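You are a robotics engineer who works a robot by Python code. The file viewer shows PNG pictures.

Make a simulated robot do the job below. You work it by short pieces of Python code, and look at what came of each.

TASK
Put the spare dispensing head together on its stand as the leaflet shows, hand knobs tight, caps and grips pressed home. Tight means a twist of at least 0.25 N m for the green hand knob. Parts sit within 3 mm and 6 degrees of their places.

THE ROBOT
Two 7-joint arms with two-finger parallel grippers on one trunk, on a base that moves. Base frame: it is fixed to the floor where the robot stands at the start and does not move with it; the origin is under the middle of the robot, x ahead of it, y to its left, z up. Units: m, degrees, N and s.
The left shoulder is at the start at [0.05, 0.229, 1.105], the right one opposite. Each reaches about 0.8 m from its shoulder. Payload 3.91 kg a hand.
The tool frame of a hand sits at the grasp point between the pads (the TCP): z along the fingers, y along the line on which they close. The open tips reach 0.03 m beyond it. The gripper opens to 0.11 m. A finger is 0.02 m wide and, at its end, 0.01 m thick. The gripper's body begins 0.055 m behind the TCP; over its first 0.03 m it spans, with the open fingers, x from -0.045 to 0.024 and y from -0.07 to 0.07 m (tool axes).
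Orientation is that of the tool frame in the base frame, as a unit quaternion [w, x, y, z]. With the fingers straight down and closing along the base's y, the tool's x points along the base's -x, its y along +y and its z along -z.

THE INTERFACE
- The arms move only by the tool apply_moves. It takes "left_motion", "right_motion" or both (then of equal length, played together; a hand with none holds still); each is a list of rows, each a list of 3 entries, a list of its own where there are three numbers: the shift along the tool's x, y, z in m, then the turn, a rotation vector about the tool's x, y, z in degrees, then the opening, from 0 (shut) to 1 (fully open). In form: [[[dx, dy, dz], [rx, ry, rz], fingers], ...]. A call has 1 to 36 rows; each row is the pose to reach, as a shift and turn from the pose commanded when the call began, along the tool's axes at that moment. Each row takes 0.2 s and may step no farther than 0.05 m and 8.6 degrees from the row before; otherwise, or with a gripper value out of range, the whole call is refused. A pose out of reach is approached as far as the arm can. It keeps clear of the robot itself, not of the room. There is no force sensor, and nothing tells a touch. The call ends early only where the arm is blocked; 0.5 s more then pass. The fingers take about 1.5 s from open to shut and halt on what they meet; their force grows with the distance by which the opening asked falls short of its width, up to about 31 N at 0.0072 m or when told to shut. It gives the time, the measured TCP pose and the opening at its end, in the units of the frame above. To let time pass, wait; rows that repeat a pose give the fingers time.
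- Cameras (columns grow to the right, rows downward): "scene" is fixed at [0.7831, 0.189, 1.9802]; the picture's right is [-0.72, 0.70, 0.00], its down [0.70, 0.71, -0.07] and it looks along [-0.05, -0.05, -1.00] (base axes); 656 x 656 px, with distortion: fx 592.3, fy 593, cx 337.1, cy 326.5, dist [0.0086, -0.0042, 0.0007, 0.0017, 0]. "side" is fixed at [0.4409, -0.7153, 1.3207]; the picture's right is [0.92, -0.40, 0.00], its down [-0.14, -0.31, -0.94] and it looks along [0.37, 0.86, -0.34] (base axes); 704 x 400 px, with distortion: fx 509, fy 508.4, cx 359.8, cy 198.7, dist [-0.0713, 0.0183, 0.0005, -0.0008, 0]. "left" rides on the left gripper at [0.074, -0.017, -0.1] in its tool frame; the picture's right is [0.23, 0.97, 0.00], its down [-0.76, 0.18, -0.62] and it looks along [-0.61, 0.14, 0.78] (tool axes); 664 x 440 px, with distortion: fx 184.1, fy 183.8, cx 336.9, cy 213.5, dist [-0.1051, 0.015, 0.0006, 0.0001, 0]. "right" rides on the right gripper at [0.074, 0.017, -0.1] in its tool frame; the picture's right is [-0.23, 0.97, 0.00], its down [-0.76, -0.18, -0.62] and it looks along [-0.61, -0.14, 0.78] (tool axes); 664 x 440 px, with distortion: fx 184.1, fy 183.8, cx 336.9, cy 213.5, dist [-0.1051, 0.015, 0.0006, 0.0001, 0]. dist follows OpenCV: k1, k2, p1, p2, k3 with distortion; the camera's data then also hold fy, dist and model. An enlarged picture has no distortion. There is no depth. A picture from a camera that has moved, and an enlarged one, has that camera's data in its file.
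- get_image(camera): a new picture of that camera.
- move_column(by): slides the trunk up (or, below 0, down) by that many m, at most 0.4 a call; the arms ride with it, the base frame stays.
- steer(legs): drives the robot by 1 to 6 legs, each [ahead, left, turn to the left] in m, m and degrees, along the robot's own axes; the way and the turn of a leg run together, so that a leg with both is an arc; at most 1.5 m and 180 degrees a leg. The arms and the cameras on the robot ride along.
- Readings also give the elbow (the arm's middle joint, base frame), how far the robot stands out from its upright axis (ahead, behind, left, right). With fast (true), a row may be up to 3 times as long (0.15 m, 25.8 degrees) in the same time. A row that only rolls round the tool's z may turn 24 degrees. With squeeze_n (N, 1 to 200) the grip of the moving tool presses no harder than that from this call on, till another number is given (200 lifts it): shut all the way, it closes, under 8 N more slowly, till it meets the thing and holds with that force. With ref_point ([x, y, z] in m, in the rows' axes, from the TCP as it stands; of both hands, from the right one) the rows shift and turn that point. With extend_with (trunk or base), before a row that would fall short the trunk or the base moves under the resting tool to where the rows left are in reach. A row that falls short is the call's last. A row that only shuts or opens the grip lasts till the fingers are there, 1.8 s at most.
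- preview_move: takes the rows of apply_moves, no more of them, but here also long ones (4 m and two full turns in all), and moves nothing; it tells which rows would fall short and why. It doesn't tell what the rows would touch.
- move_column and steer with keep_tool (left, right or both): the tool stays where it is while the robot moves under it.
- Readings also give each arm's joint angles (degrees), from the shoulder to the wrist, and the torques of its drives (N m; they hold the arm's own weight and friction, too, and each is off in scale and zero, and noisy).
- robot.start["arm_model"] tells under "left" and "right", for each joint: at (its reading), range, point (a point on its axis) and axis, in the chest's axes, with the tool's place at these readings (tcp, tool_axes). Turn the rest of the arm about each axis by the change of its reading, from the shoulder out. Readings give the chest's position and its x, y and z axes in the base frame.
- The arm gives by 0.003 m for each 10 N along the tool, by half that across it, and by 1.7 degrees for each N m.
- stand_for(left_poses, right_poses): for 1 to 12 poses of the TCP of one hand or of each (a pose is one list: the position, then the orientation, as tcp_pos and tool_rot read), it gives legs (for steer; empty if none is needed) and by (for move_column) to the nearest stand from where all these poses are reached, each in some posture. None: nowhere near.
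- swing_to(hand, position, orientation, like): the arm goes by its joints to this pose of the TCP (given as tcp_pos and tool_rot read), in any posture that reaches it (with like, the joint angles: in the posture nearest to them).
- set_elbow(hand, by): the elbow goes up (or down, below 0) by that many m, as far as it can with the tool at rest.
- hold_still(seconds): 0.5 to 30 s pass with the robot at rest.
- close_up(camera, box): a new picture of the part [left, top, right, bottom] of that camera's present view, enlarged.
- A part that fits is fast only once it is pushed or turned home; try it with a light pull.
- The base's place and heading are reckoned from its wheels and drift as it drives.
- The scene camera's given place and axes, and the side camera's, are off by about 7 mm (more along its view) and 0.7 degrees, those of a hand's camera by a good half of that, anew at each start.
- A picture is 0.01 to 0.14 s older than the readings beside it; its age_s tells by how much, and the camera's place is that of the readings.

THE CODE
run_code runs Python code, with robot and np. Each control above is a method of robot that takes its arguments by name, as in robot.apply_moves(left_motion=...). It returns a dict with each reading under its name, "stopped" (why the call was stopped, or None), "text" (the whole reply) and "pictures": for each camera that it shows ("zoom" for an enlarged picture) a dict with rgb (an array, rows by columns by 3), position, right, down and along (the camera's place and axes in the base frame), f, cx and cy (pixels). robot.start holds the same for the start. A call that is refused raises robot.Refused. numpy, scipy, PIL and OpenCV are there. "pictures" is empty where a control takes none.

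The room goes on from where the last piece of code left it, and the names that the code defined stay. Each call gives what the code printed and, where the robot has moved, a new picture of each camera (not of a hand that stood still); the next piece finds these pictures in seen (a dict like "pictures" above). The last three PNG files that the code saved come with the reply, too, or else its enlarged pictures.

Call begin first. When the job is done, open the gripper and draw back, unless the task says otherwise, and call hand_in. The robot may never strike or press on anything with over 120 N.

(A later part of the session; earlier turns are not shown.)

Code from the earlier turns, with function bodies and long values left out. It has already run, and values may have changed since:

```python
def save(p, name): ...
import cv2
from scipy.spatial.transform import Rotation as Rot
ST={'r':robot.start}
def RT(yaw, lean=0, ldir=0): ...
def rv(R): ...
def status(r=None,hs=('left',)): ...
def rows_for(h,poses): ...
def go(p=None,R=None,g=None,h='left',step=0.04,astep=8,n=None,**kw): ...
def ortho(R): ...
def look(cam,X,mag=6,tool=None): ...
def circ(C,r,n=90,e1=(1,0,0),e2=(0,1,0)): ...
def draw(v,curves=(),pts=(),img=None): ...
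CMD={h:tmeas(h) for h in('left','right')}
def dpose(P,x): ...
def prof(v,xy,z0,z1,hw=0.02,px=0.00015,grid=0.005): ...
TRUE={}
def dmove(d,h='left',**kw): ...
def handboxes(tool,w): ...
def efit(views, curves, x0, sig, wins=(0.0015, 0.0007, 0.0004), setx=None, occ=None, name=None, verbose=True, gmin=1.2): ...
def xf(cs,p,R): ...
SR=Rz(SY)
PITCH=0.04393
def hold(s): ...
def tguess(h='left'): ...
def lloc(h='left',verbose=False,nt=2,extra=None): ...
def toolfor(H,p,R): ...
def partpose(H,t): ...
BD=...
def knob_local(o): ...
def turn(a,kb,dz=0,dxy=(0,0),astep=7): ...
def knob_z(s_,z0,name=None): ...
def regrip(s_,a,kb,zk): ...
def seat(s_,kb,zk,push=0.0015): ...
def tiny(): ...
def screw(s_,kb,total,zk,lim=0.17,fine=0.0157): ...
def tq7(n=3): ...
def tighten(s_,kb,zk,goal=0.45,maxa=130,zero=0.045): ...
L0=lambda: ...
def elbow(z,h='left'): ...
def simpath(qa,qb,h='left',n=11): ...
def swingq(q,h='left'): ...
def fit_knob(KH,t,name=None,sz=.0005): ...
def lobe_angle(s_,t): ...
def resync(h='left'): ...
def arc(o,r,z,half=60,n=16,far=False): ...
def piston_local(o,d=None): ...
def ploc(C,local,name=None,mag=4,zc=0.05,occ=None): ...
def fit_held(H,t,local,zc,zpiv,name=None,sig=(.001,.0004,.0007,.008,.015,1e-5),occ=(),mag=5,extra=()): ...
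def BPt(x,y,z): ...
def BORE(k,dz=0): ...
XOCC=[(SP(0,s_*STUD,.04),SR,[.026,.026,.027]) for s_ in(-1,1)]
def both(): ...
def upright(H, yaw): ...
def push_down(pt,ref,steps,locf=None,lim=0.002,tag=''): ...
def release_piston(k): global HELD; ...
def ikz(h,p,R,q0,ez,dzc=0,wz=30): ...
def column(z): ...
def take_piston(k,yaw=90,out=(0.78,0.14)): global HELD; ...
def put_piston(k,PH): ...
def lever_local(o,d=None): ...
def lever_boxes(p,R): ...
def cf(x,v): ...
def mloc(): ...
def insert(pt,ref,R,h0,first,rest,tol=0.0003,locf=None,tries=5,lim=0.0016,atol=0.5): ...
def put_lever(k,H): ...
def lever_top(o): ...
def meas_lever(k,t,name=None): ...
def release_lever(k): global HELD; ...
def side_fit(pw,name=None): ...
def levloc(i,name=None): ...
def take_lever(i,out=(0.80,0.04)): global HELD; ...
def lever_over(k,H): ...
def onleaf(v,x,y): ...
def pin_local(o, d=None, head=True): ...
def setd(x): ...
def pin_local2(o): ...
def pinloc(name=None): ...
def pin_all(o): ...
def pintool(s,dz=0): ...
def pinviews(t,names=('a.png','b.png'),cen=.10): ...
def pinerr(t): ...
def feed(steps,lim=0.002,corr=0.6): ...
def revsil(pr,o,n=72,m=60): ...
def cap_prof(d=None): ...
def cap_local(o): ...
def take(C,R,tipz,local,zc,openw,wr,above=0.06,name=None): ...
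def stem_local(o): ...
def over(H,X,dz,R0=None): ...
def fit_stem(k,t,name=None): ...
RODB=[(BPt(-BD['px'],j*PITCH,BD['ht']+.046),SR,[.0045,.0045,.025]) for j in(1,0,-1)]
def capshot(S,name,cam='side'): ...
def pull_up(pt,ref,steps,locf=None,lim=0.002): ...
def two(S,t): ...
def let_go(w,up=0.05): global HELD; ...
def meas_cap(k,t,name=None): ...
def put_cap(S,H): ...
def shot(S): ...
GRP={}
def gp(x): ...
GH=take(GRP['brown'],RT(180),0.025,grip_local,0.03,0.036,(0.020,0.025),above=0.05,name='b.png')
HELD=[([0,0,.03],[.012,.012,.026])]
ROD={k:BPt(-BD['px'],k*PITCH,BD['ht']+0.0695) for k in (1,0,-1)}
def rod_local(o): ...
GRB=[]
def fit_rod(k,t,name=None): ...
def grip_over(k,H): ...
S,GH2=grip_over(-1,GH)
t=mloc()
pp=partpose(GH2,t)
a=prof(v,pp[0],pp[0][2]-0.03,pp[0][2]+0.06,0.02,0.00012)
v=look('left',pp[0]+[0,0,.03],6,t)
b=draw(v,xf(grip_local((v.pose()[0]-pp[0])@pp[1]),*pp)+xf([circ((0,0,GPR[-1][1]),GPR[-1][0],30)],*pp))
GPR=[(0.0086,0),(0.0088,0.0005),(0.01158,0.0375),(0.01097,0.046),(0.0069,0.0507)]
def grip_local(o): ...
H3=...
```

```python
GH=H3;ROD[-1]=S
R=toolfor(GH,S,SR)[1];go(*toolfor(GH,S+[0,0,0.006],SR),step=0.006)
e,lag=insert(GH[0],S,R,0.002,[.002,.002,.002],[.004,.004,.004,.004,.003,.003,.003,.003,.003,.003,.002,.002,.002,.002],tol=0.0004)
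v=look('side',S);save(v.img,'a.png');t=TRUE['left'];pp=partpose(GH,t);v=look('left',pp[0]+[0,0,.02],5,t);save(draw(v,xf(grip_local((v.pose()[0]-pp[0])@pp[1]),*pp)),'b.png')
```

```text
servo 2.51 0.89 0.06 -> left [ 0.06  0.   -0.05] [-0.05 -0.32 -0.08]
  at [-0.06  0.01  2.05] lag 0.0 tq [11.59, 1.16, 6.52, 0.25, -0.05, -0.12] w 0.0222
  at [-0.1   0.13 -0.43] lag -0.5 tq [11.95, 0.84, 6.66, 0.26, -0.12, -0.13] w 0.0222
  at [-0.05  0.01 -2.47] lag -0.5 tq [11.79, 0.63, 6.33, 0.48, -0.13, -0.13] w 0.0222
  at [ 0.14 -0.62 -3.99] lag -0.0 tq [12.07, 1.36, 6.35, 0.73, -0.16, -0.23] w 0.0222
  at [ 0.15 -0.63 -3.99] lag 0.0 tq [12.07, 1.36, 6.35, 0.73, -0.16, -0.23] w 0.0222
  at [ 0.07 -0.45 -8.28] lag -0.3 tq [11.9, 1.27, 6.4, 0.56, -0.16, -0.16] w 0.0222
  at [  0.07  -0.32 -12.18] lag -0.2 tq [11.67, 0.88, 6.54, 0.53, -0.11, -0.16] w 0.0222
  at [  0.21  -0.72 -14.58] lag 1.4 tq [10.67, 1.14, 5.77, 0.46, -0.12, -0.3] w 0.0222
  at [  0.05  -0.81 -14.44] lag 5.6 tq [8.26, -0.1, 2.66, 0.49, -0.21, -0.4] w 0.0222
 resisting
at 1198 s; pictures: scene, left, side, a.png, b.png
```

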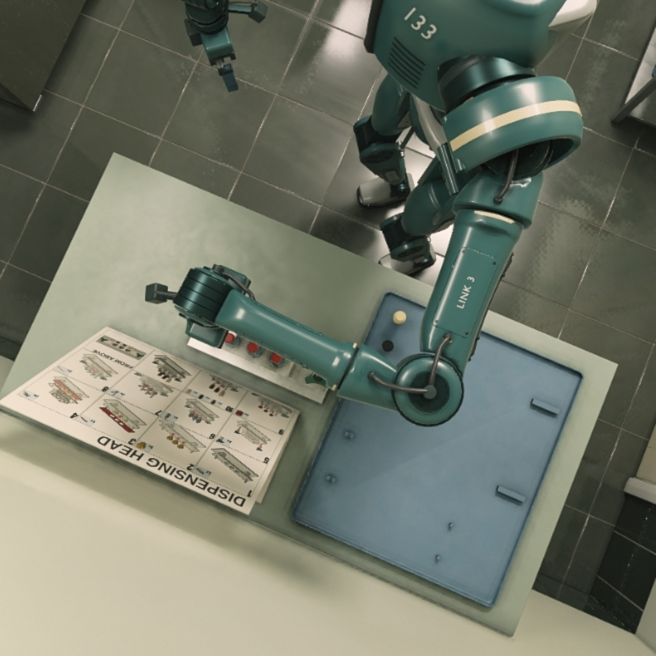

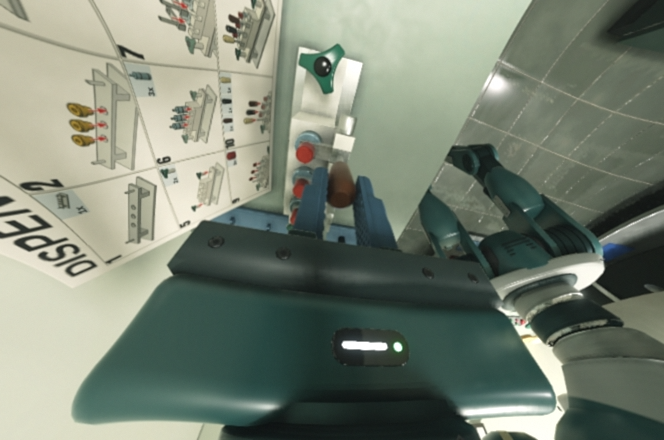

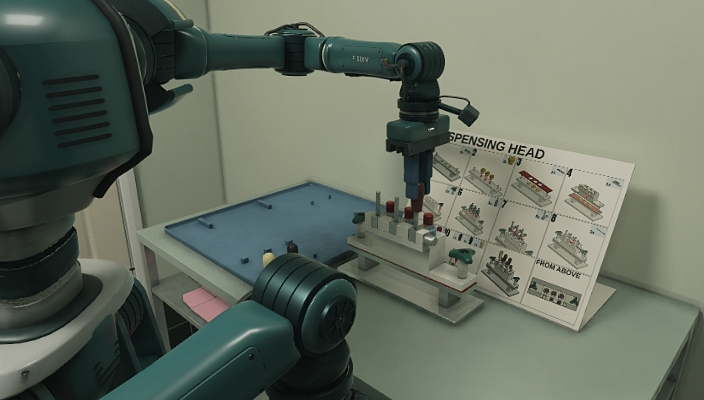

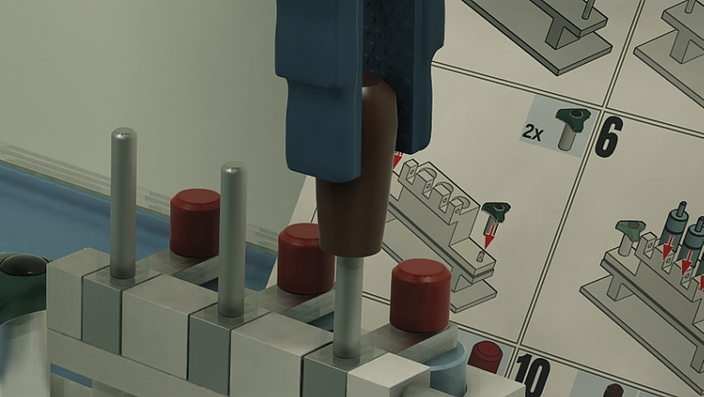

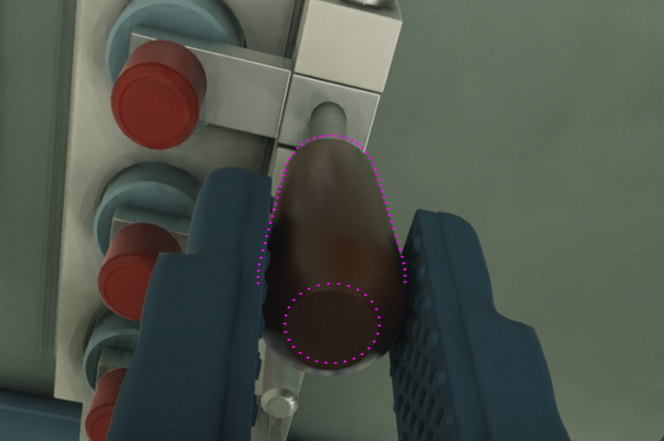

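```python
def shot2(S):
    v=look('side',S+[0,0,-0.02]);return prof(v,S,S[2]-0.07,S[2]+0.015,0.025,0.00015)
t=pull_up(GH[0],S,[-.001,-.001]);hold(0.5);B=shot2(S)
print('pull');t=pull_up(GH[0],S,[.004,.003,.0015,.001,.001,.001]);A=shot2(S)
save(np.hstack([A,B,np.clip(128+3*(A.astype(int)-B),0,255).astype(np.uint8)]),'a.png')
```

```text
at [  0.05  -1.02 -14.41] true-cmd 8.3 tq [6.24, 1.22, 2.69, -0.34, -0.24, -0.56] w 0.0222
 at [  0.07  -1.09 -14.46] true-cmd 9.2 tq [5.82, 0.67, 1.94, -0.55, -0.42, -0.61] w 0.0222
pull
 at [  0.16  -1.11 -14.29] true-cmd 5.4 tq [9.78, 0.97, 4.19, -0.28, -0.21, -0.01] w 0.0222
 at [  0.12  -1.2  -14.42] true-cmd 2.2 tq [11.71, 1.32, 5.79, 0.32, 0.07, 0.11] w 0.0222
 at [  0.43  -0.28 -14.36] true-cmd 0.8 tq [13.45, 1.01, 6.88, 0.09, -0.04, 0.09] w 0.0222
 at [  0.36  -0.48 -13.88] true-cmd 0.3 tq [13.26, 1.21, 7.21, 0.43, -0.06, 0.05] w 0.0222
 at [  0.41  -0.51 -13.2 ] true-cmd -0.0 tq [14.27, 1.68, 8.17, 0.48, 0.0, 0.1] w 0.0222
 at [  0.36  -0.19 -13.08] true-cmd -0.9 tq [13.8, 1.78, 8.22, 0.56, -0.15, 0.07] w 0.0222
at 1202 s; pictures: scene, side, a.png
```

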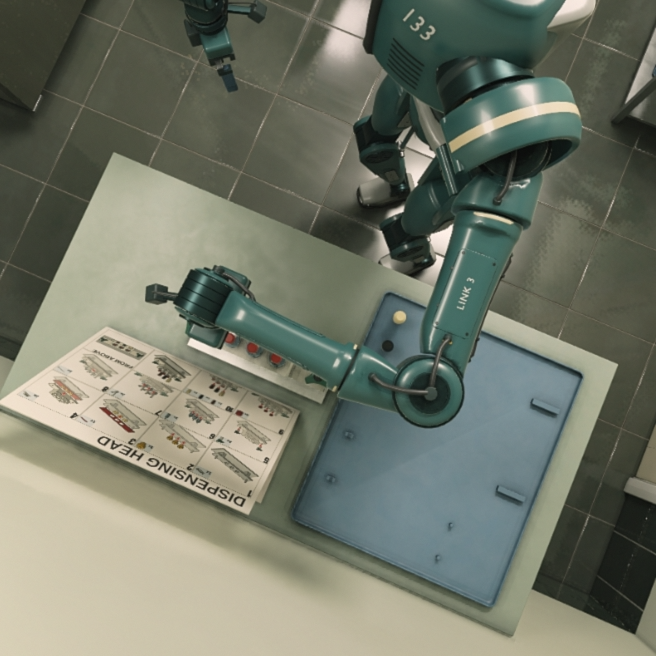

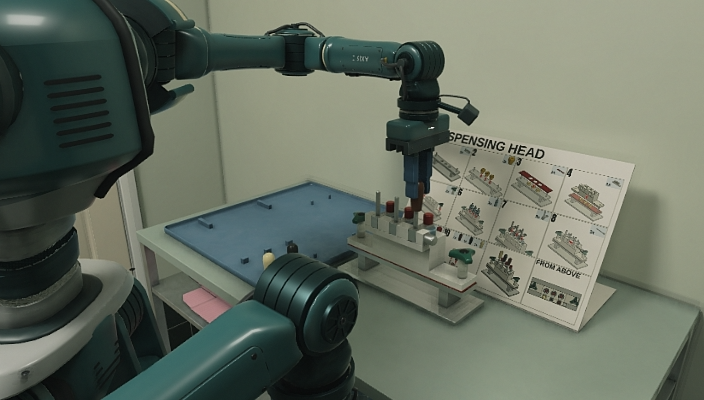

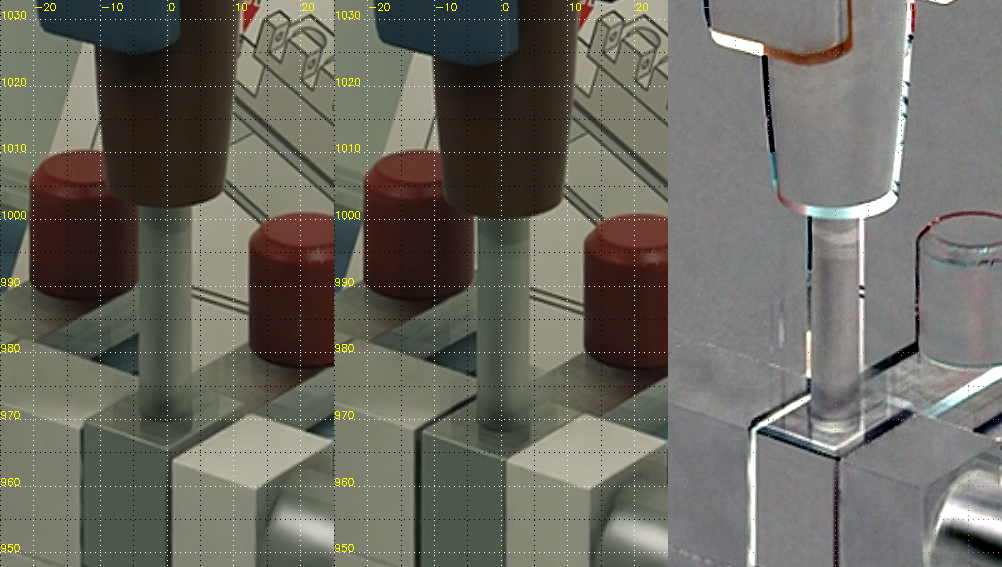

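```python
t=pull_up(GH[0],S,[-.002,-.002,-.002,.0015]);let_go(0.034,0.065);status();t=mloc()
GRON={}
def meas_grip(k,t,name=None):
    C=ROD[k]+[0,0,-0.0144];vs=[look('left',C+[0,0,.025],5,t),look('side',C+[0,0,.02])];L={id(v):grip_local(v.pose()[0]-C) for v in vs};B=handboxes(t,ST['r']['left_gripper_width'])+GRB
    x=efit(vs,lambda x,v:xf(L[id(v)],*dpose((C,np.eye(3)),x)),np.zeros(6),[.001,.001,.001,.02,.02,1e-5],wins=(.001,.0005,.0004),occ=lambda x,v:B,name=name);GRON[k]=C+x[:3]
    print('grip',k,np.round((C+x[:3]-BPt(-BD['px'],k*PITCH,BD['ht']))@SR*1e3,2),np.round(np.degrees(x[3:]),2))
meas_grip(-1,t,'a.png');GRB.append((GRON[-1]+[0,0,.025],SR,[.0115,.0115,.026]));XOCC.append(GRB[-1])
go([0.79,-0.03,1.125],RT(90));go([0.74,-0.04,0.99],RT(180))
GH=take(GRP['black'],RT(180),0.0235,grip_local,0.03,0.036,(0.020,0.025),above=0.05,name='b.png');HELD=[([0,0,.03],[.012,.012,.026])]
status();pp=partpose(GH,tguess());v=look('left',pp[0]+[0,0,.025],5,tguess());save(draw(v,xf(grip_local((v.pose()[0]-pp[0])@pp[1]),*pp)),'c.png')
```

```text
at [  0.63  -0.2  -13.24] true-cmd 0.9 tq [12.61, 0.83, 6.96, 0.28, -0.21, -0.09] w 0.0222
 at [  0.62  -0.31 -14.38] true-cmd 1.8 tq [12.53, 0.73, 6.49, 0.02, -0.16, 0.03] w 0.0222
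 at [  0.46  -0.09 -14.57] true-cmd 3.6 tq [10.33, 1.62, 5.42, 0.58, -0.05, -0.03] w 0.0222
 at [  0.56  -0.19 -14.34] true-cmd 2.3 tq [11.89, 0.75, 5.71, 0.47, 0.06, 0.02] w 0.0222
left t 1206.8 p [ 0.7825 -0.3306  1.1262] err mm [1.5 1.3 2.9] deg [0.02 0.06 0.1 ] w 0.0343 
   q [89.0, 57.8, -80.8, 100.3, -89.8, 97.2, 3.2] tq [12.38, 0.02, 6.49, -0.1, -0.05, 0.04, 0.07] chz 1.2714 elb [ 0.77 -0.03  1.27]
efit n 178 inl 0.51 x [ 0.6   0.44  0.45 -3.49 -2.33 -0.  ] sd [0.04 0.03 0.04 1.22 1.28 0.01]
grip -1 [ 0.68  0.06 56.16] [-0.2  -0.13 -0.  ]
left t 1213.0 p [ 0.7096 -0.0699  0.9309] err mm [-0.4  0.7  1.7] deg [ 0.02  0.11 -0.01] w 0.0357 
   q [78.3, 102.9, -115.1, 131.1, -113.9, 61.5, 83.9] tq [2.05, 1.83, 3.8, 1.69, -0.13, -0.1, 0.16] chz 1.2699 elb [0.66 0.18 1.27]
{'n': 85, 'inl': 0.8117647058823529, 'sd': array([0.0002, 0.0001, 0.0003, 0.0008, 0.0009, 0.0013])}
 servo 2.26 0.50 -> left [ 0.5  -0.03 -0.03] [ 0.02 -0.03  0.13]
 servo 1.32/0.07 0.38/0.10 -> left [-0.01  0.38 -0.79] [ 0.   -0.1   0.02]
{'n': 87, 'inl': 0.8390804597701149, 'sd': array([0.0001, 0.    , 0.0002, 0.0009, 0.0011, 0.0013])}
w 0.0224
[0.0001 0.0001 0.0542] [ 127.2107 -127.2441   -0.0959]
left t 1220.8 p [ 0.711  -0.0714  0.957 ] err mm [ 1.  -0.1  2.2] deg [ 0.02  0.11 -0.01] w 0.0224 
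   q [78.5, 106.0, -109.5, 133.6, -109.8, 66.1, 81.4] tq [2.75, 2.62, 4.73, 1.45, 0.02, 0.0, 0.07] chz 1.2672 elb [0.65 0.19 1.28]
at 1221 s; pictures: scene, left, side, a.png, b.png, c.png
```

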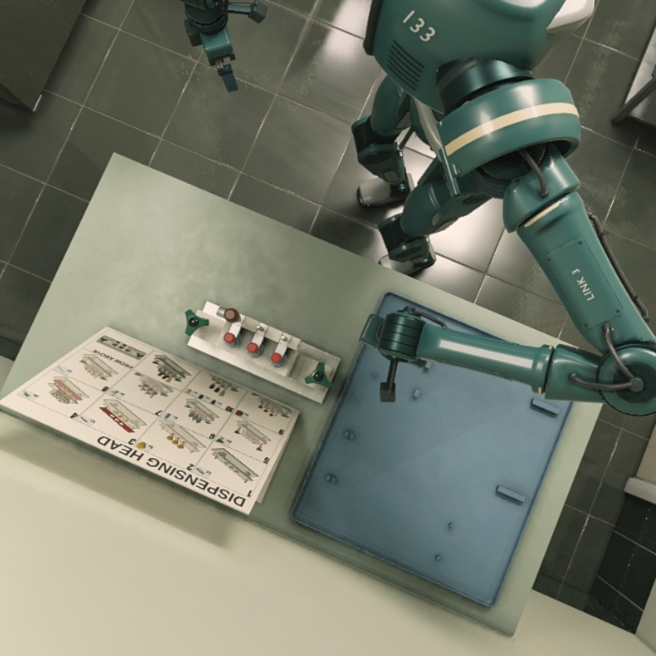

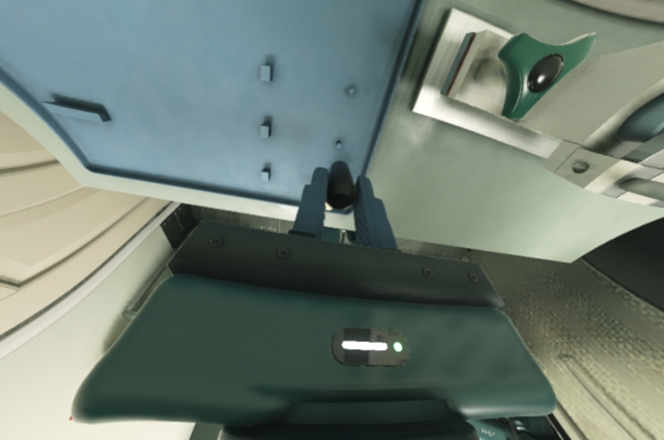

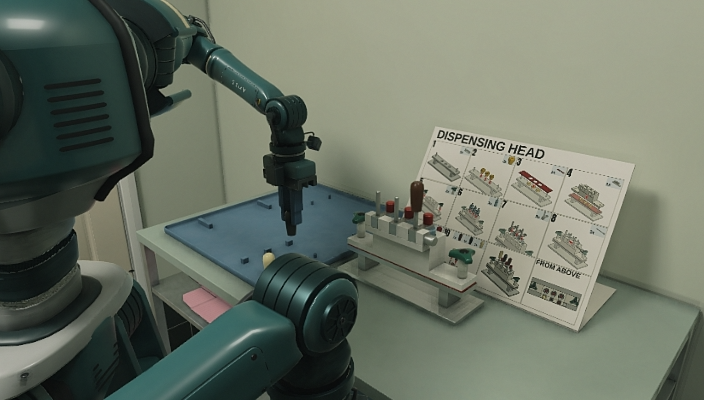

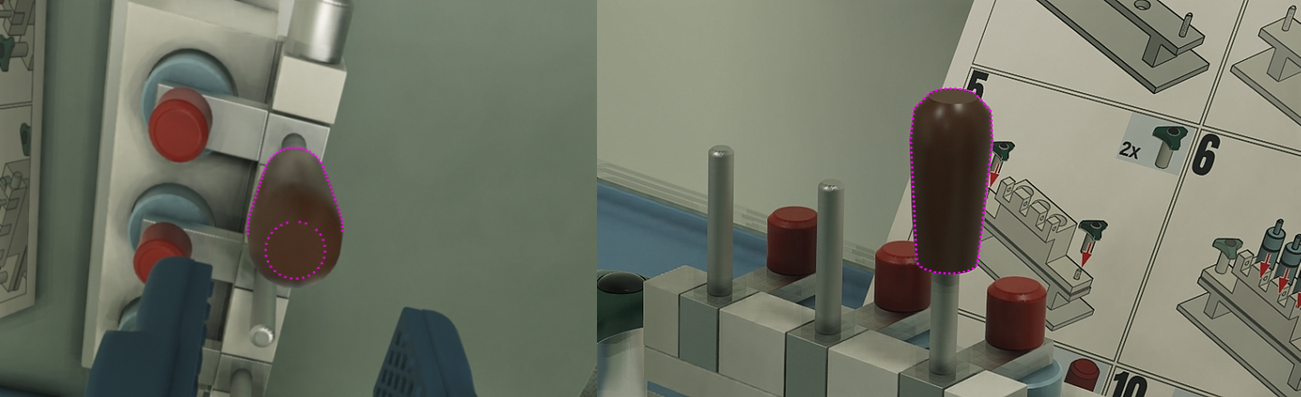

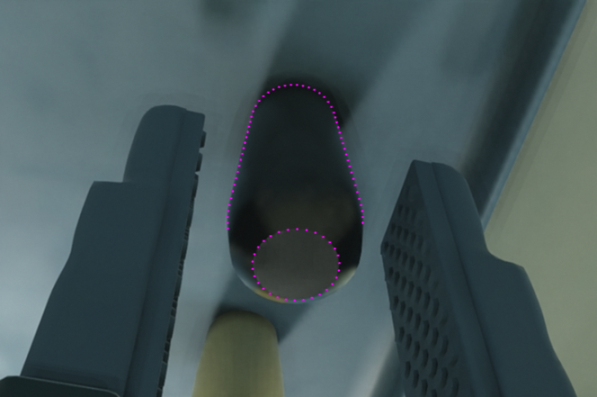

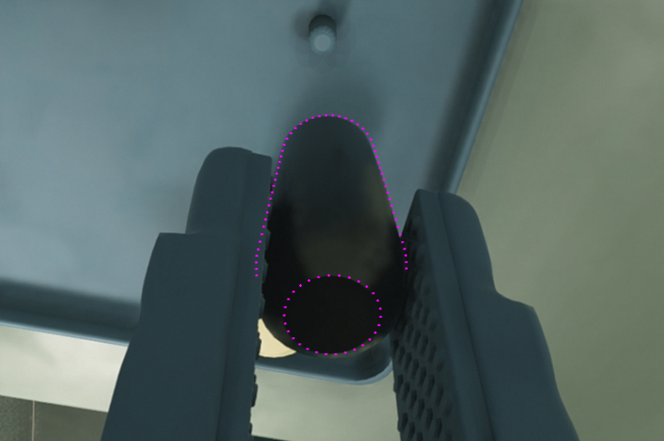

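```python
dmove([0.02,0.01,0.03]);S,GH2=grip_over(0,GH)
t=TRUE['left'];H3=fit_held(GH2,t,grip_local,0.02,0.037,'b.png',sig=(.001,.0006,.001,.02,.02,1e-5),occ=RODB+GRB,mag=6);print(np.round(rv(SR.T@partpose(H3,t)[1]),2),H3[0],H3[0]+H3[1]@[0,0,.0375])
```

```text
left t 1229.7 p [ 0.7807 -0.2862  1.0919] err mm [0.3 0.1 0.4] deg [ 0.06  0.39 -0.32] w 0.0224 
   q [84.8, 65.5, -81.6, 106.6, -90.7, 94.2, 1.5] tq [10.44, 1.26, 6.18, 0.51, -0.11, -0.13, 0.14] chz 1.2711 elb [0.77 0.01 1.26]
efit n 96 inl 0.84 x [ 0.24 -0.    0.35 -3.   -2.83  0.  ] sd [0.06 0.06 0.1  2.56 2.33 0.01]
[ 0.7805 -0.2863  1.0176]
efit n 126 inl 0.57 x [-1.22  0.04  1.98  3.26  6.28  0.  ] sd [0.03 0.03 0.06 1.16 1.03 0.01]
[-0.34  0.1  -0.25] [-0.0009  0.0001  0.0562] [0.0001 0.0001 0.0542]
efit n 122 inl 0.65 x [  0.38   0.12   0.68   0.06 -19.24   0.  ] sd [0.04 0.04 0.04 1.52 1.67 0.01]
[ 0.76  0.1  -0.26] [-0.0012  0.0002  0.0569] [-0.0008  0.0003  0.0194]
at 1230 s; pictures: scene, left, side, a.png, b.png
```

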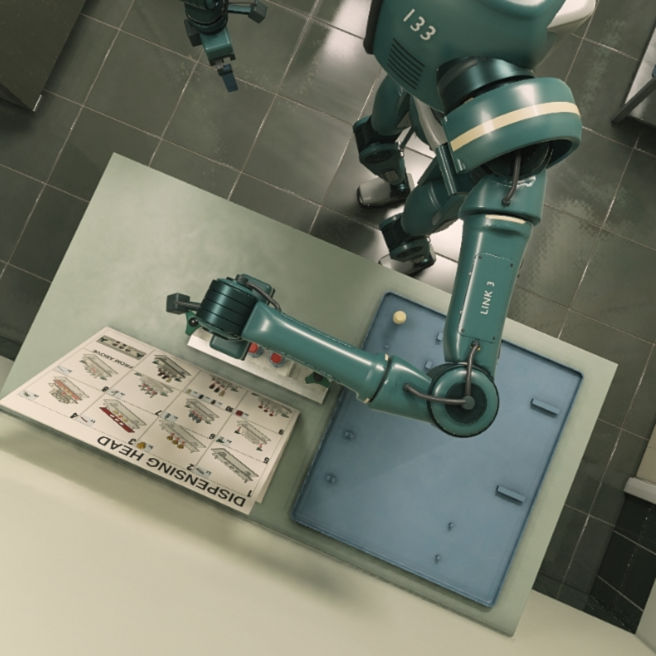

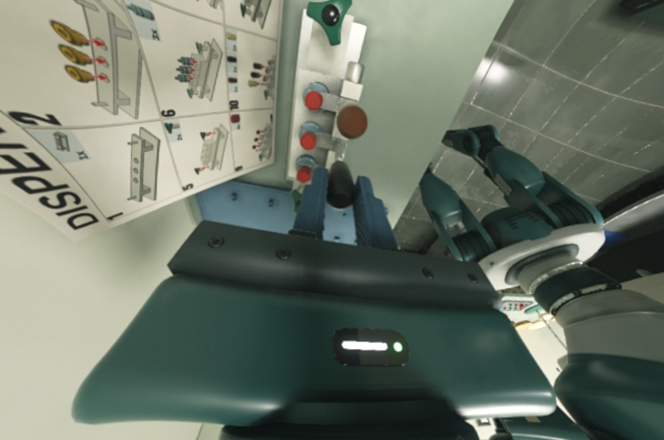

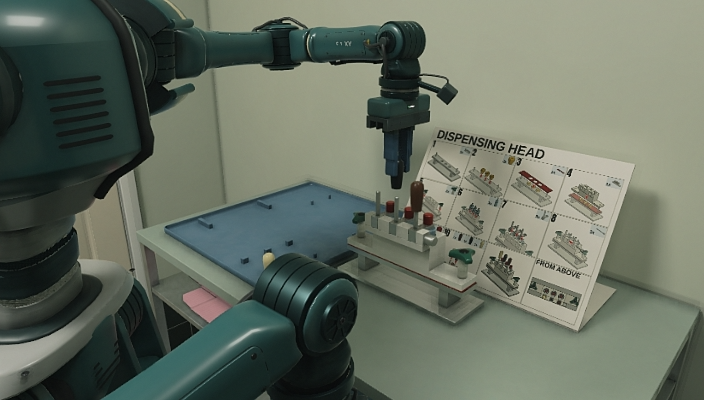

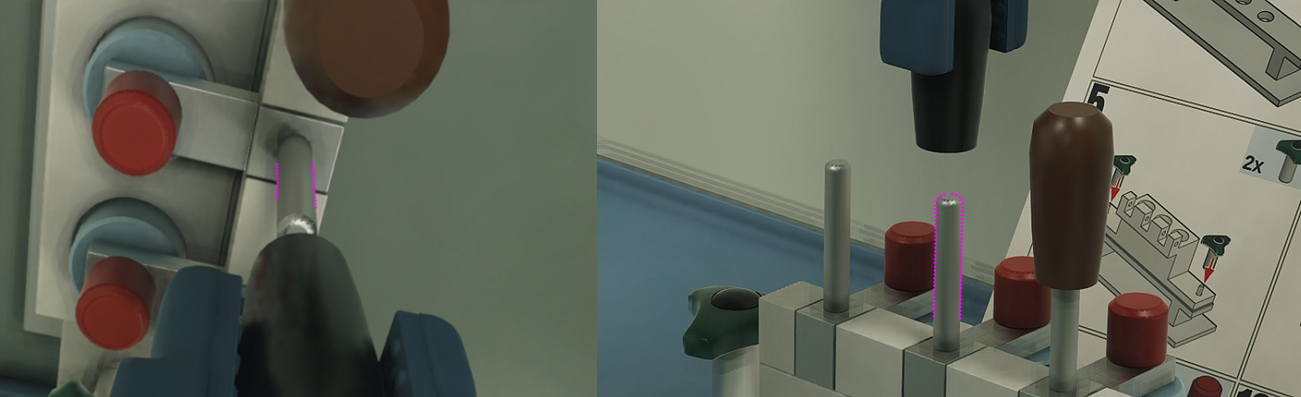

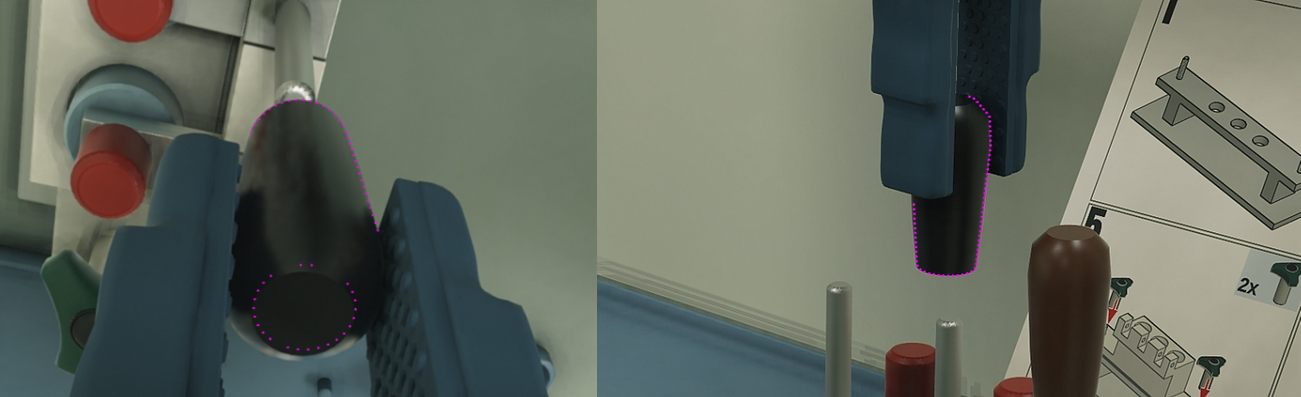

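```python
GH=((H3[0]+GH2[0])/2,ortho(H3[1]+GH[1]));ROD[0]=S
def put_grip(S,H):
    R=toolfor(H,S,SR)[1];go(*toolfor(H,S+[0,0,0.006],SR),step=0.006)
    e,lag=insert(H[0],S,R,0.002,[.002,.002,.002],[.004,.004,.002],tol=0.0004);assert e[2]<-0.012,e
    print('press');e,lag=push_down(H[0],S,[.002,.002,.002,.001,.001,.001,.001],mloc,lim=0.0072);hold(0.5);B=shot2(S)
    print('pull');t=pull_up(H[0],S,[.004,.003,.0015,.001,.001,.001]);A=shot2(S)
    save(np.hstack([A,B,np.clip(128+3*(A.astype(int)-B),0,255).astype(np.uint8)]),'a.png')
put_grip(S,GH)
```

```text
WARN loc {'n': 201, 'inl': 0.6616915422885572, 'sd': array([0.0001, 0.0001, 0.0001, 0.0005, 0.0005, 0.0003])} [-0.0009  0.0012 -0.0051 -0.0018 -0.0037  0.0023]
WARN loc {'n': 218, 'inl': 0.6100917431192661, 'sd': array([0.0001, 0.0001, 0.0001, 0.0005, 0.0006, 0.0003])} [-0.0008  0.0003 -0.0053 -0.0017 -0.0031  0.0015]
 servo 0.90 0.59 0.70 0.64 0.28 -> left [ 0.15 -0.24  0.52] [0.04 0.04 0.25]
WARN loc {'n': 218, 'inl': 0.6146788990825688, 'sd': array([0.0001, 0.0001, 0.0001, 0.0005, 0.0006, 0.0003])} [-0.001   0.0004 -0.0054 -0.0018 -0.0032  0.0016]
  at [-0.15  0.26  1.53] lag 0.0 tq [11.2, 0.87, 6.57, 0.19, -0.02, 0.02] w 0.0224
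  at [-0.08  0.06  0.24] lag 0.7 tq [10.47, 0.91, 6.22, 0.23, -0.11, -0.14] w 0.0224
WARN loc {'n': 212, 'inl': 0.6037735849056604, 'sd': array([0.0001, 0.0001, 0.0001, 0.0005, 0.0005, 0.0003])} [-0.0014  0.0001 -0.0048 -0.0021 -0.0026  0.0027]
  at [-0.04  0.07 -1.97] lag 0.5 tq [10.5, 1.12, 6.41, 0.52, -0.11, -0.08] w 0.0224
WARN loc {'n': 215, 'inl': 0.6093023255813953, 'sd': array([0.0001, 0.0001, 0.0001, 0.0005, 0.0005, 0.0003])} [-0.0004  0.0005 -0.0036 -0.0022 -0.0021  0.002 ]
  at [-0.5  -0.29 -3.67] lag 0.8 tq [10.35, 1.67, 6.33, 0.19, 0.01, -0.11] w 0.0224
WARN loc {'n': 215, 'inl': 0.6046511627906976, 'sd': array([0.0001, 0.0001, 0.0001, 0.0005, 0.0005, 0.0003])} [-0.0005  0.0006 -0.0036 -0.0025 -0.0021  0.002 ]
  at [-0.48 -0.29 -3.64] lag 0.0 tq [10.35, 1.67, 6.33, 0.19, 0.01, -0.11] w 0.0224
  at [-0.27 -0.11 -7.57] lag 0.1 tq [10.61, 1.27, 6.15, 0.34, -0.09, -0.1] w 0.0224
  at [ -0.6   -0.63 -11.16] lag 0.5 tq [10.48, 0.87, 6.17, 0.45, -0.08, -0.18] w 0.0224
  at [ -0.57  -0.58 -13.4 ] lag 0.2 tq [10.53, 0.88, 6.61, 0.24, -0.11, -0.17] w 0.0224
press
  at [ -0.58  -0.6  -13.35] lag 0.0 tq [10.53, 0.88, 6.61, 0.24, -0.11, -0.17] w 0.0224
  at [ -0.26  -0.48 -13.46] lag 1.9 tq [9.6, 0.64, 4.97, 0.38, 0.05, -0.19] w 0.0224
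  at [ -0.39  -0.46 -13.55] lag 3.8 tq [6.85, 1.37, 3.96, 0.69, 0.03, -0.21] w 0.0224
  at [ -0.52  -0.36 -13.81] lag 5.5 tq [5.24, 1.44, 2.57, 0.69, 0.07, -0.33] w 0.0224
  at [ -0.57  -0.34 -13.72] lag 6.6 tq [4.79, 0.67, 1.88, 0.54, 0.1, -0.31] w 0.0224
  at [ -0.61  -0.41 -13.71] lag 7.6 tq [4.02, 0.11, 1.27, 0.13, 0.11, -0.37] w 0.0224
 resisting
pull
 at [ -0.62  -0.5  -13.66] true-cmd 3.4 tq [7.44, 1.89, 4.28, 0.15, -0.02, 0.07] w 0.0224
 at [ -0.49  -0.71 -13.49] true-cmd 0.5 tq [9.59, 1.09, 5.02, 0.23, 0.01, 0.0] w 0.0224
 at [  0.03  -0.6  -13.5 ] true-cmd -1.0 tq [10.38, 1.87, 6.34, 0.12, -0.15, -0.1] w 0.0224
 at [ -0.    -0.23 -13.43] true-cmd -1.9 tq [11.38, 2.17, 6.96, 0.68, 0.06, 0.34] w 0.0224
WARN loc {'n': 173, 'inl': 0.6878612716763006, 'sd': array([0.0001, 0.0001, 0.0001, 0.0005, 0.0008, 0.0003])} [-0.001   0.0015 -0.0034 -0.0027 -0.0006  0.0059]
 at [ -0.03  -0.17 -12.35] true-cmd -1.8 tq [12.1, 1.46, 7.47, 0.18, -0.05, 0.28] w 0.0224
WARN loc {'n': 173, 'inl': 0.5780346820809249, 'sd': array([0.0001, 0.0001, 0.0001, 0.0007, 0.0007, 0.0003])} [-0.001   0.001  -0.0035 -0.0024 -0.0005  0.0058]
 at [ -0.    -0.19 -12.33] true-cmd -2.8 tq [13.11, 1.2, 7.97, 0.21, -0.02, 0.27] w 0.0224
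at 1241 s; pictures: scene, left, side, a.png
```

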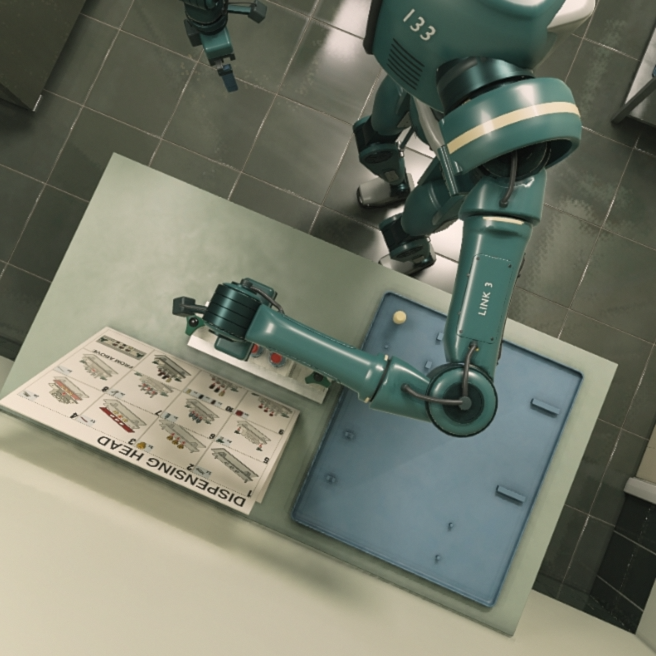

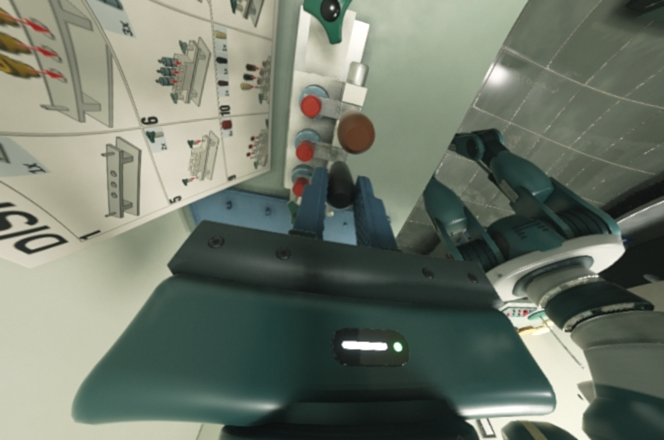

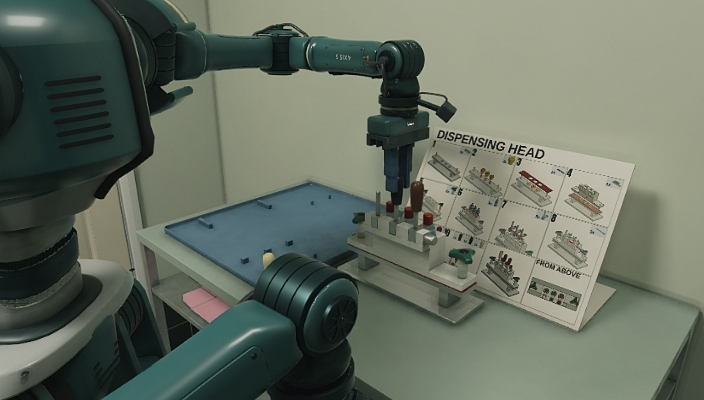

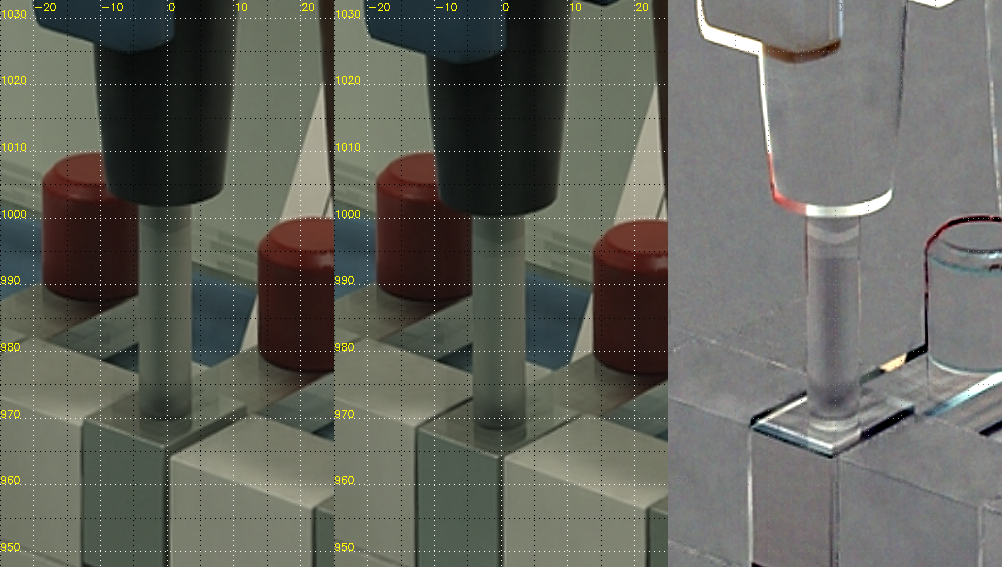

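```python
mloc_old=mloc;mloc=lloc
t=pull_up(GH[0],S,[-.002,-.002,-.002,.0015]);let_go(0.034,0.07);status();t=lloc()
meas_grip(0,t,'a.png');GRB.append((GRON[0]+[0,0,.025],SR,[.0115,.0115,.026]));XOCC.append(GRB[-1])
go([0.79,-0.03,1.125],RT(90));go([0.74,-0.04,0.98],RT(170));elbow(1.33);status()
G=GRP['cream']+[0,0,0.052]
print(robot.preview_move(left_motion=rows_for('left',[(G+[0,0,.05],RT(170),.3),(G,RT(170),.3),(G+[0,0,.075],RT(170),.3)]))['text'])
```

```text
at [ -0.43  -0.67 -12.84] true-cmd -1.3 tq [11.61, 1.04, 6.96, 0.86, -0.18, 0.0] w 0.0224
 at [ -0.39  -0.68 -13.47] true-cmd 0.1 tq [10.21, 0.89, 6.18, 0.13, -0.07, -0.13] w 0.0224
 at [ -0.43  -0.74 -13.49] true-cmd 2.0 tq [8.77, 0.6, 5.05, 0.05, -0.15, -0.29] w 0.0224
 at [ -0.58  -0.65 -13.51] true-cmd 0.5 tq [9.32, 1.68, 5.62, 0.67, 0.0, 0.0] w 0.0224
left t 1245.9 p [ 0.7803 -0.2872  1.13  ] err mm [ 0.3 -0.1 -0.2] deg [ 0.15  0.11 -0.33] w 0.0342 
   q [87.4, 64.9, -77.8, 106.1, -88.2, 99.7, 1.8] tq [11.37, 0.23, 6.41, -0.08, -0.02, 0.02, 0.09] chz 1.2709 elb [0.77 0.01 1.27]
efit n 177 inl 0.57 x [-0.31 -0.4   0.63 -7.41  0.97 -0.  ] sd [0.04 0.03 0.03 1.02 1.1  0.01]
grip 0 [-0.2  -0.5  56.08] [-0.42  0.06 -0.  ]
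left t 1251.4 p [ 0.7401 -0.039   0.9788] err mm [ 0.1  1.  -1.2] deg [ 0.14  0.08 -0.1 ] w 0.0342 
   q [51.6, 111.8, -83.9, 129.9, -99.2, 58.6, 61.6] tq [2.45, 6.37, 4.21, 0.44, -0.07, 0.0, 0.08] chz 1.2666 elb [0.64 0.2  1.33]
every row is in reach
at 1251 s; pictures: scene, left, side, a.png
```

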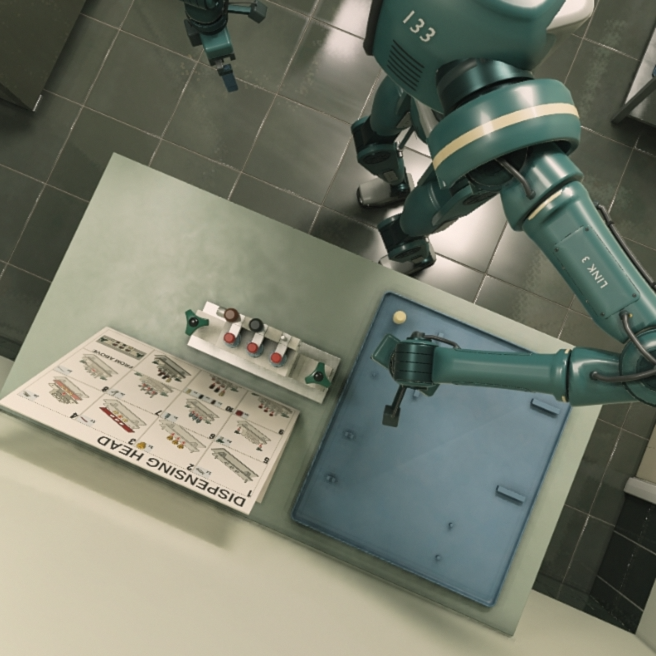

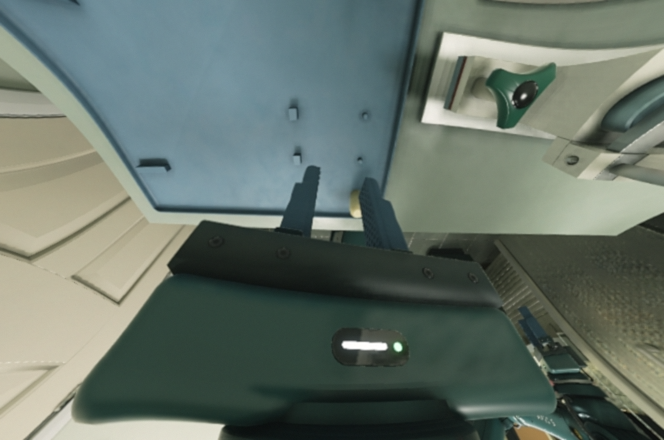

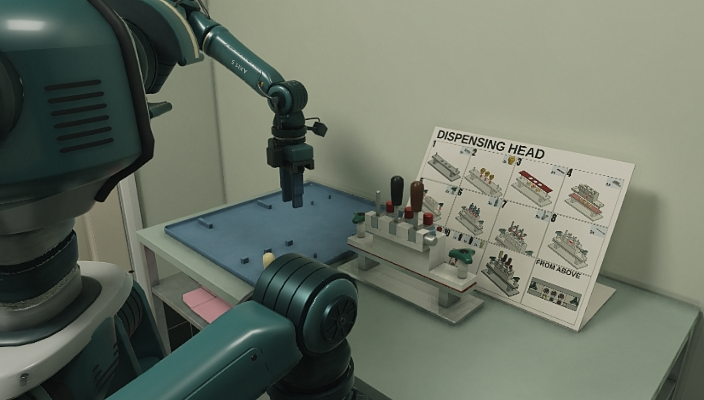

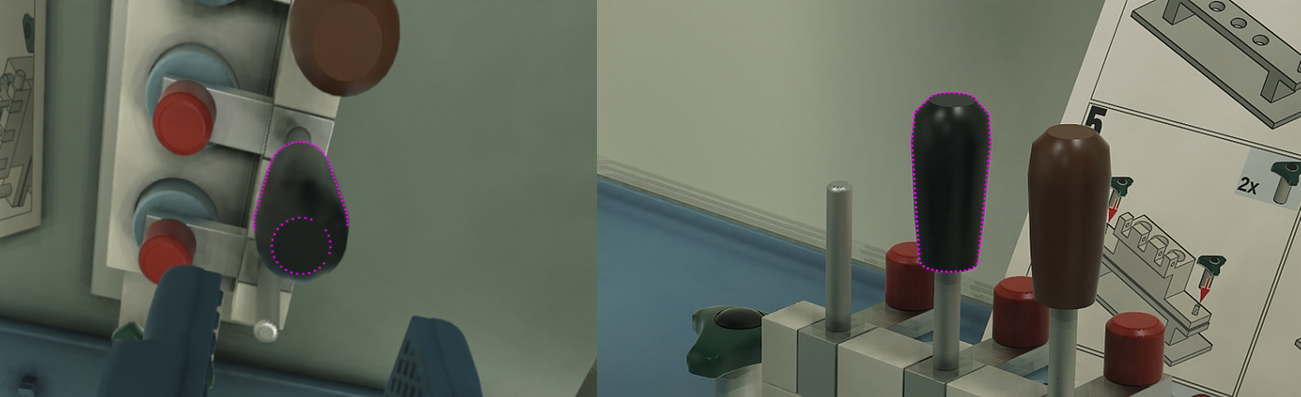

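```python
GH=take(GRP['cream'],RT(170),0.0235,grip_local,0.03,0.036,(0.020,0.025),above=0.05,name='b.png');HELD=[([0,0,.03],[.012,.012,.026])]
status();pp=partpose(GH,tguess());v=look('left',pp[0]+[0,0,.025],5,tguess());save(draw(v,xf(grip_local((v.pose()[0]-pp[0])@pp[1]),*pp)),'c.png')
```

```text
left t 1253.1 p [ 0.6504 -0.0721  0.9296] err mm [ 0.3 -0.7  0.4] deg [ 0.14  0.08 -0.1 ] w 0.0362 
   q [45.7, 101.3, -92.7, 141.5, -124.8, 56.4, 90.7] tq [2.11, 6.17, 2.88, 2.27, -0.14, 0.08, 0.11] chz 1.2666 elb [0.68 0.17 1.3 ]
WARN loc {'n': 85, 'inl': 0.5176470588235295, 'sd': array([0.0002, 0.0001, 0.0003, 0.0008, 0.001 , 0.0013])} [-0.0013 -0.     -0.0011 -0.      0.0001 -0.    ]
{'n': 85, 'inl': 0.5176470588235295, 'sd': array([0.0002, 0.0001, 0.0003, 0.0008, 0.001 , 0.0013])}
WARN loc {'n': 86, 'inl': 0.5348837209302325, 'sd': array([0.0002, 0.    , 0.0003, 0.0008, 0.001 , 0.0013])} [-0.0018  0.0001 -0.0007 -0.0001  0.0003 -0.    ]
 servo 1.42 0.25 -> left [ 0.23 -0.1   0.45] [-0.14 -0.05  0.1 ]
 servo 0.63/0.25 0.61/0.17 0.70/0.17 0.68/0.17 0.46/0.26 -> left [ 0.14 -0.43 -0.21] [-0.15  0.02  0.21]
{'n': 87, 'inl': 0.7471264367816092, 'sd': array([0.0001, 0.    , 0.0002, 0.0008, 0.001 , 0.0013])}
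w 0.0223
[0.0002 0.0001 0.0537] [ 126.9657 -127.4365    0.163 ]
Traceback (most recent call last):
  File "code124", line 8, in take
    dmove([0,0,0.015],step=0.005);dmove([0,0,0.06],step=0.02)
                                  ~~~~~^^^^^^^^^^^^^^^^^^^^^^
  File "code28", line 28, in dmove
    def dmove(d,h='left',**kw): return go(CMD[h][0]+np.array(d,float),h=h,**kw)
                                       ~~^^^^^^^^^^^^^^^^^^^^^^^^^^^^^^^^^^^^^^
  File "code16", line 53, in go
    return play(h,[(a,b,g) for a,b in interp(p0,R0,p,R,step,astep,n)],**kw)
  File "code20", line 11, in play
    if 'short' in pv['text'] and 'no row' not in pv['text'].lower(): raise Short(pv['text'])
                                                                     ^^^^^^^^^^^^^^^^^^^^^^^
Short: left hand would fall short: row 3 (row 3: joint 4 at its end (1 is at the shoulder); short by 0.004 m and 0.0 degrees; the last pose is in reach with the trunk moved by -0.25 m; with extend_with the robot looks for a place from which the rows are in reach)
at 1263 s; pictures: scene, left, side, b.png
```

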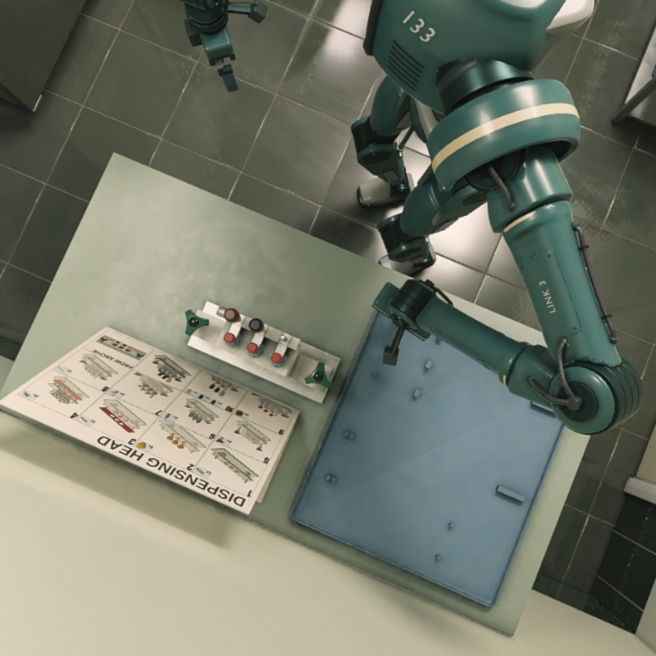

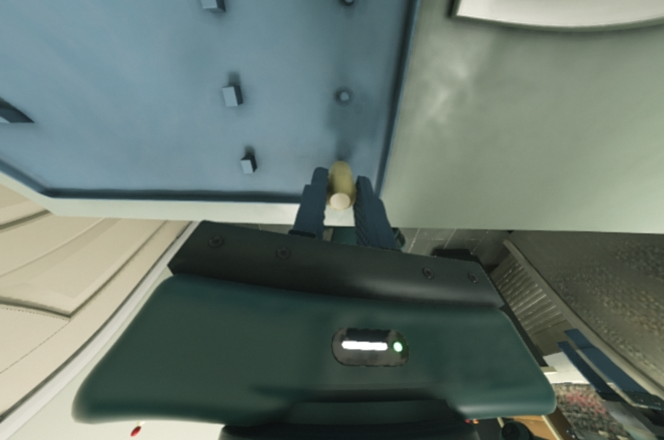

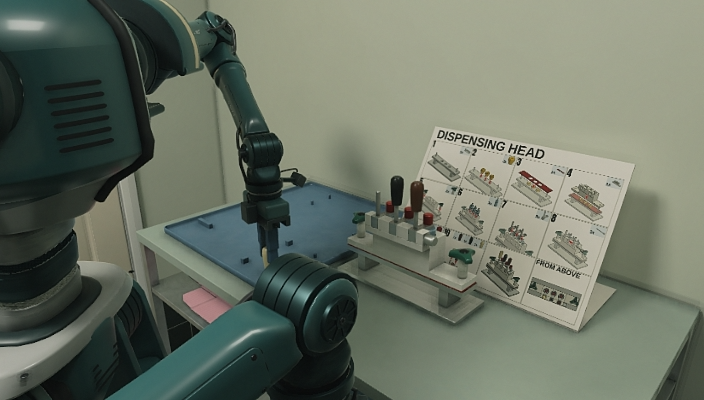

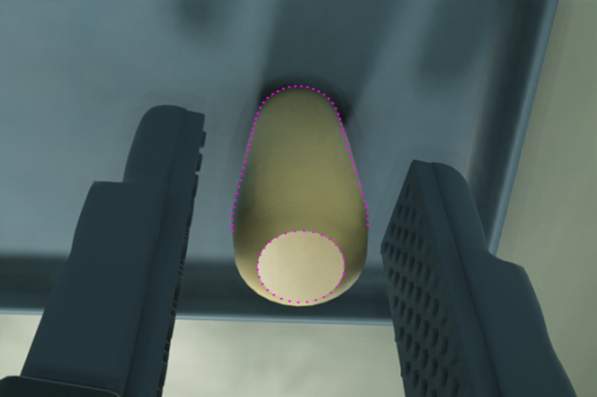

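```python
GH=(np.array([0.0002,0.00015,0.0537]),Rot.from_rotvec(np.radians([126.9657,-127.4365,0.163])).as_matrix());HELD=[([0,0,.03],[.012,.012,.026])]
dmove([0,0,0.02],step=0.007);status();go([0.73,-0.05,0.97]);status()
S,GH2=grip_over(1,GH)
t=TRUE['left'];H3=fit_held(GH2,t,grip_local,0.02,0.037,'b.png',sig=(.001,.0006,.001,.02,.02,1e-5),occ=RODB+GRB,mag=6);print(np.round(rv(SR.T@partpose(H3,t)[1]),2),H3[0],H3[0]+H3[1]@[0,0,.0375])
```

```text
left t 1264.3 p [ 0.6509 -0.0712  0.9145] err mm [1.  0.5 0. ] deg [ 0.14  0.08 -0.1 ] w 0.0223 
   q [43.3, 99.5, -93.0, 139.5, -127.2, 54.7, 92.0] tq [2.68, 6.28, 3.06, 2.45, -0.04, 0.01, 0.06] chz 1.2666 elb [0.69 0.16 1.29]
left t 1265.4 p [ 0.731  -0.0508  0.9719] err mm [ 1.  -0.8  1.9] deg [ 0.06  0.22 -0.21] w 0.0223 
   q [50.4, 109.5, -83.4, 131.2, -101.7, 58.6, 65.7] tq [2.64, 6.76, 4.73, 1.03, -0.18, 0.05, 0.16] chz 1.2663 elb [0.65 0.19 1.32]
left t 1273.3 p [ 0.7812 -0.241   1.0914] err mm [1.5 1.1 0.3] deg [-0.04 -0.01 -0.22] w 0.0223 
   q [81.6, 74.2, -78.1, 113.0, -90.8, 94.3, -1.1] tq [8.75, 1.78, 6.38, 0.37, -0.09, -0.09, 0.18] chz 1.2707 elb [0.75 0.06 1.26]
efit n 104 inl 0.87 x [ 0.01 -0.02  0.48 -1.4   1.   -0.  ] sd [0.05 0.05 0.08 2.4  1.98 0.01]
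[ 0.7798 -0.2424  1.0178]
efit n 127 inl 0.47 x [ -1.09   0.14   2.14 -11.72  10.32   0.  ] sd [0.03 0.03 0.05 1.14 1.13 0.01]
[-0.62  0.69 -0.26] [-0.0005  0.0007  0.0558] [0.0002 0.0001 0.0537]
efit n 128 inl 0.47 x [ 0.02  0.   -0.06  0.35  0.22  0.  ] sd [0.04 0.03 0.05 1.12 1.15 0.01]
[-0.64  0.67 -0.26] [-0.0005  0.0007  0.0558] [-0.0009  0.0002  0.0183]
at 1273 s; pictures: scene, left, side, a.png, b.png
```

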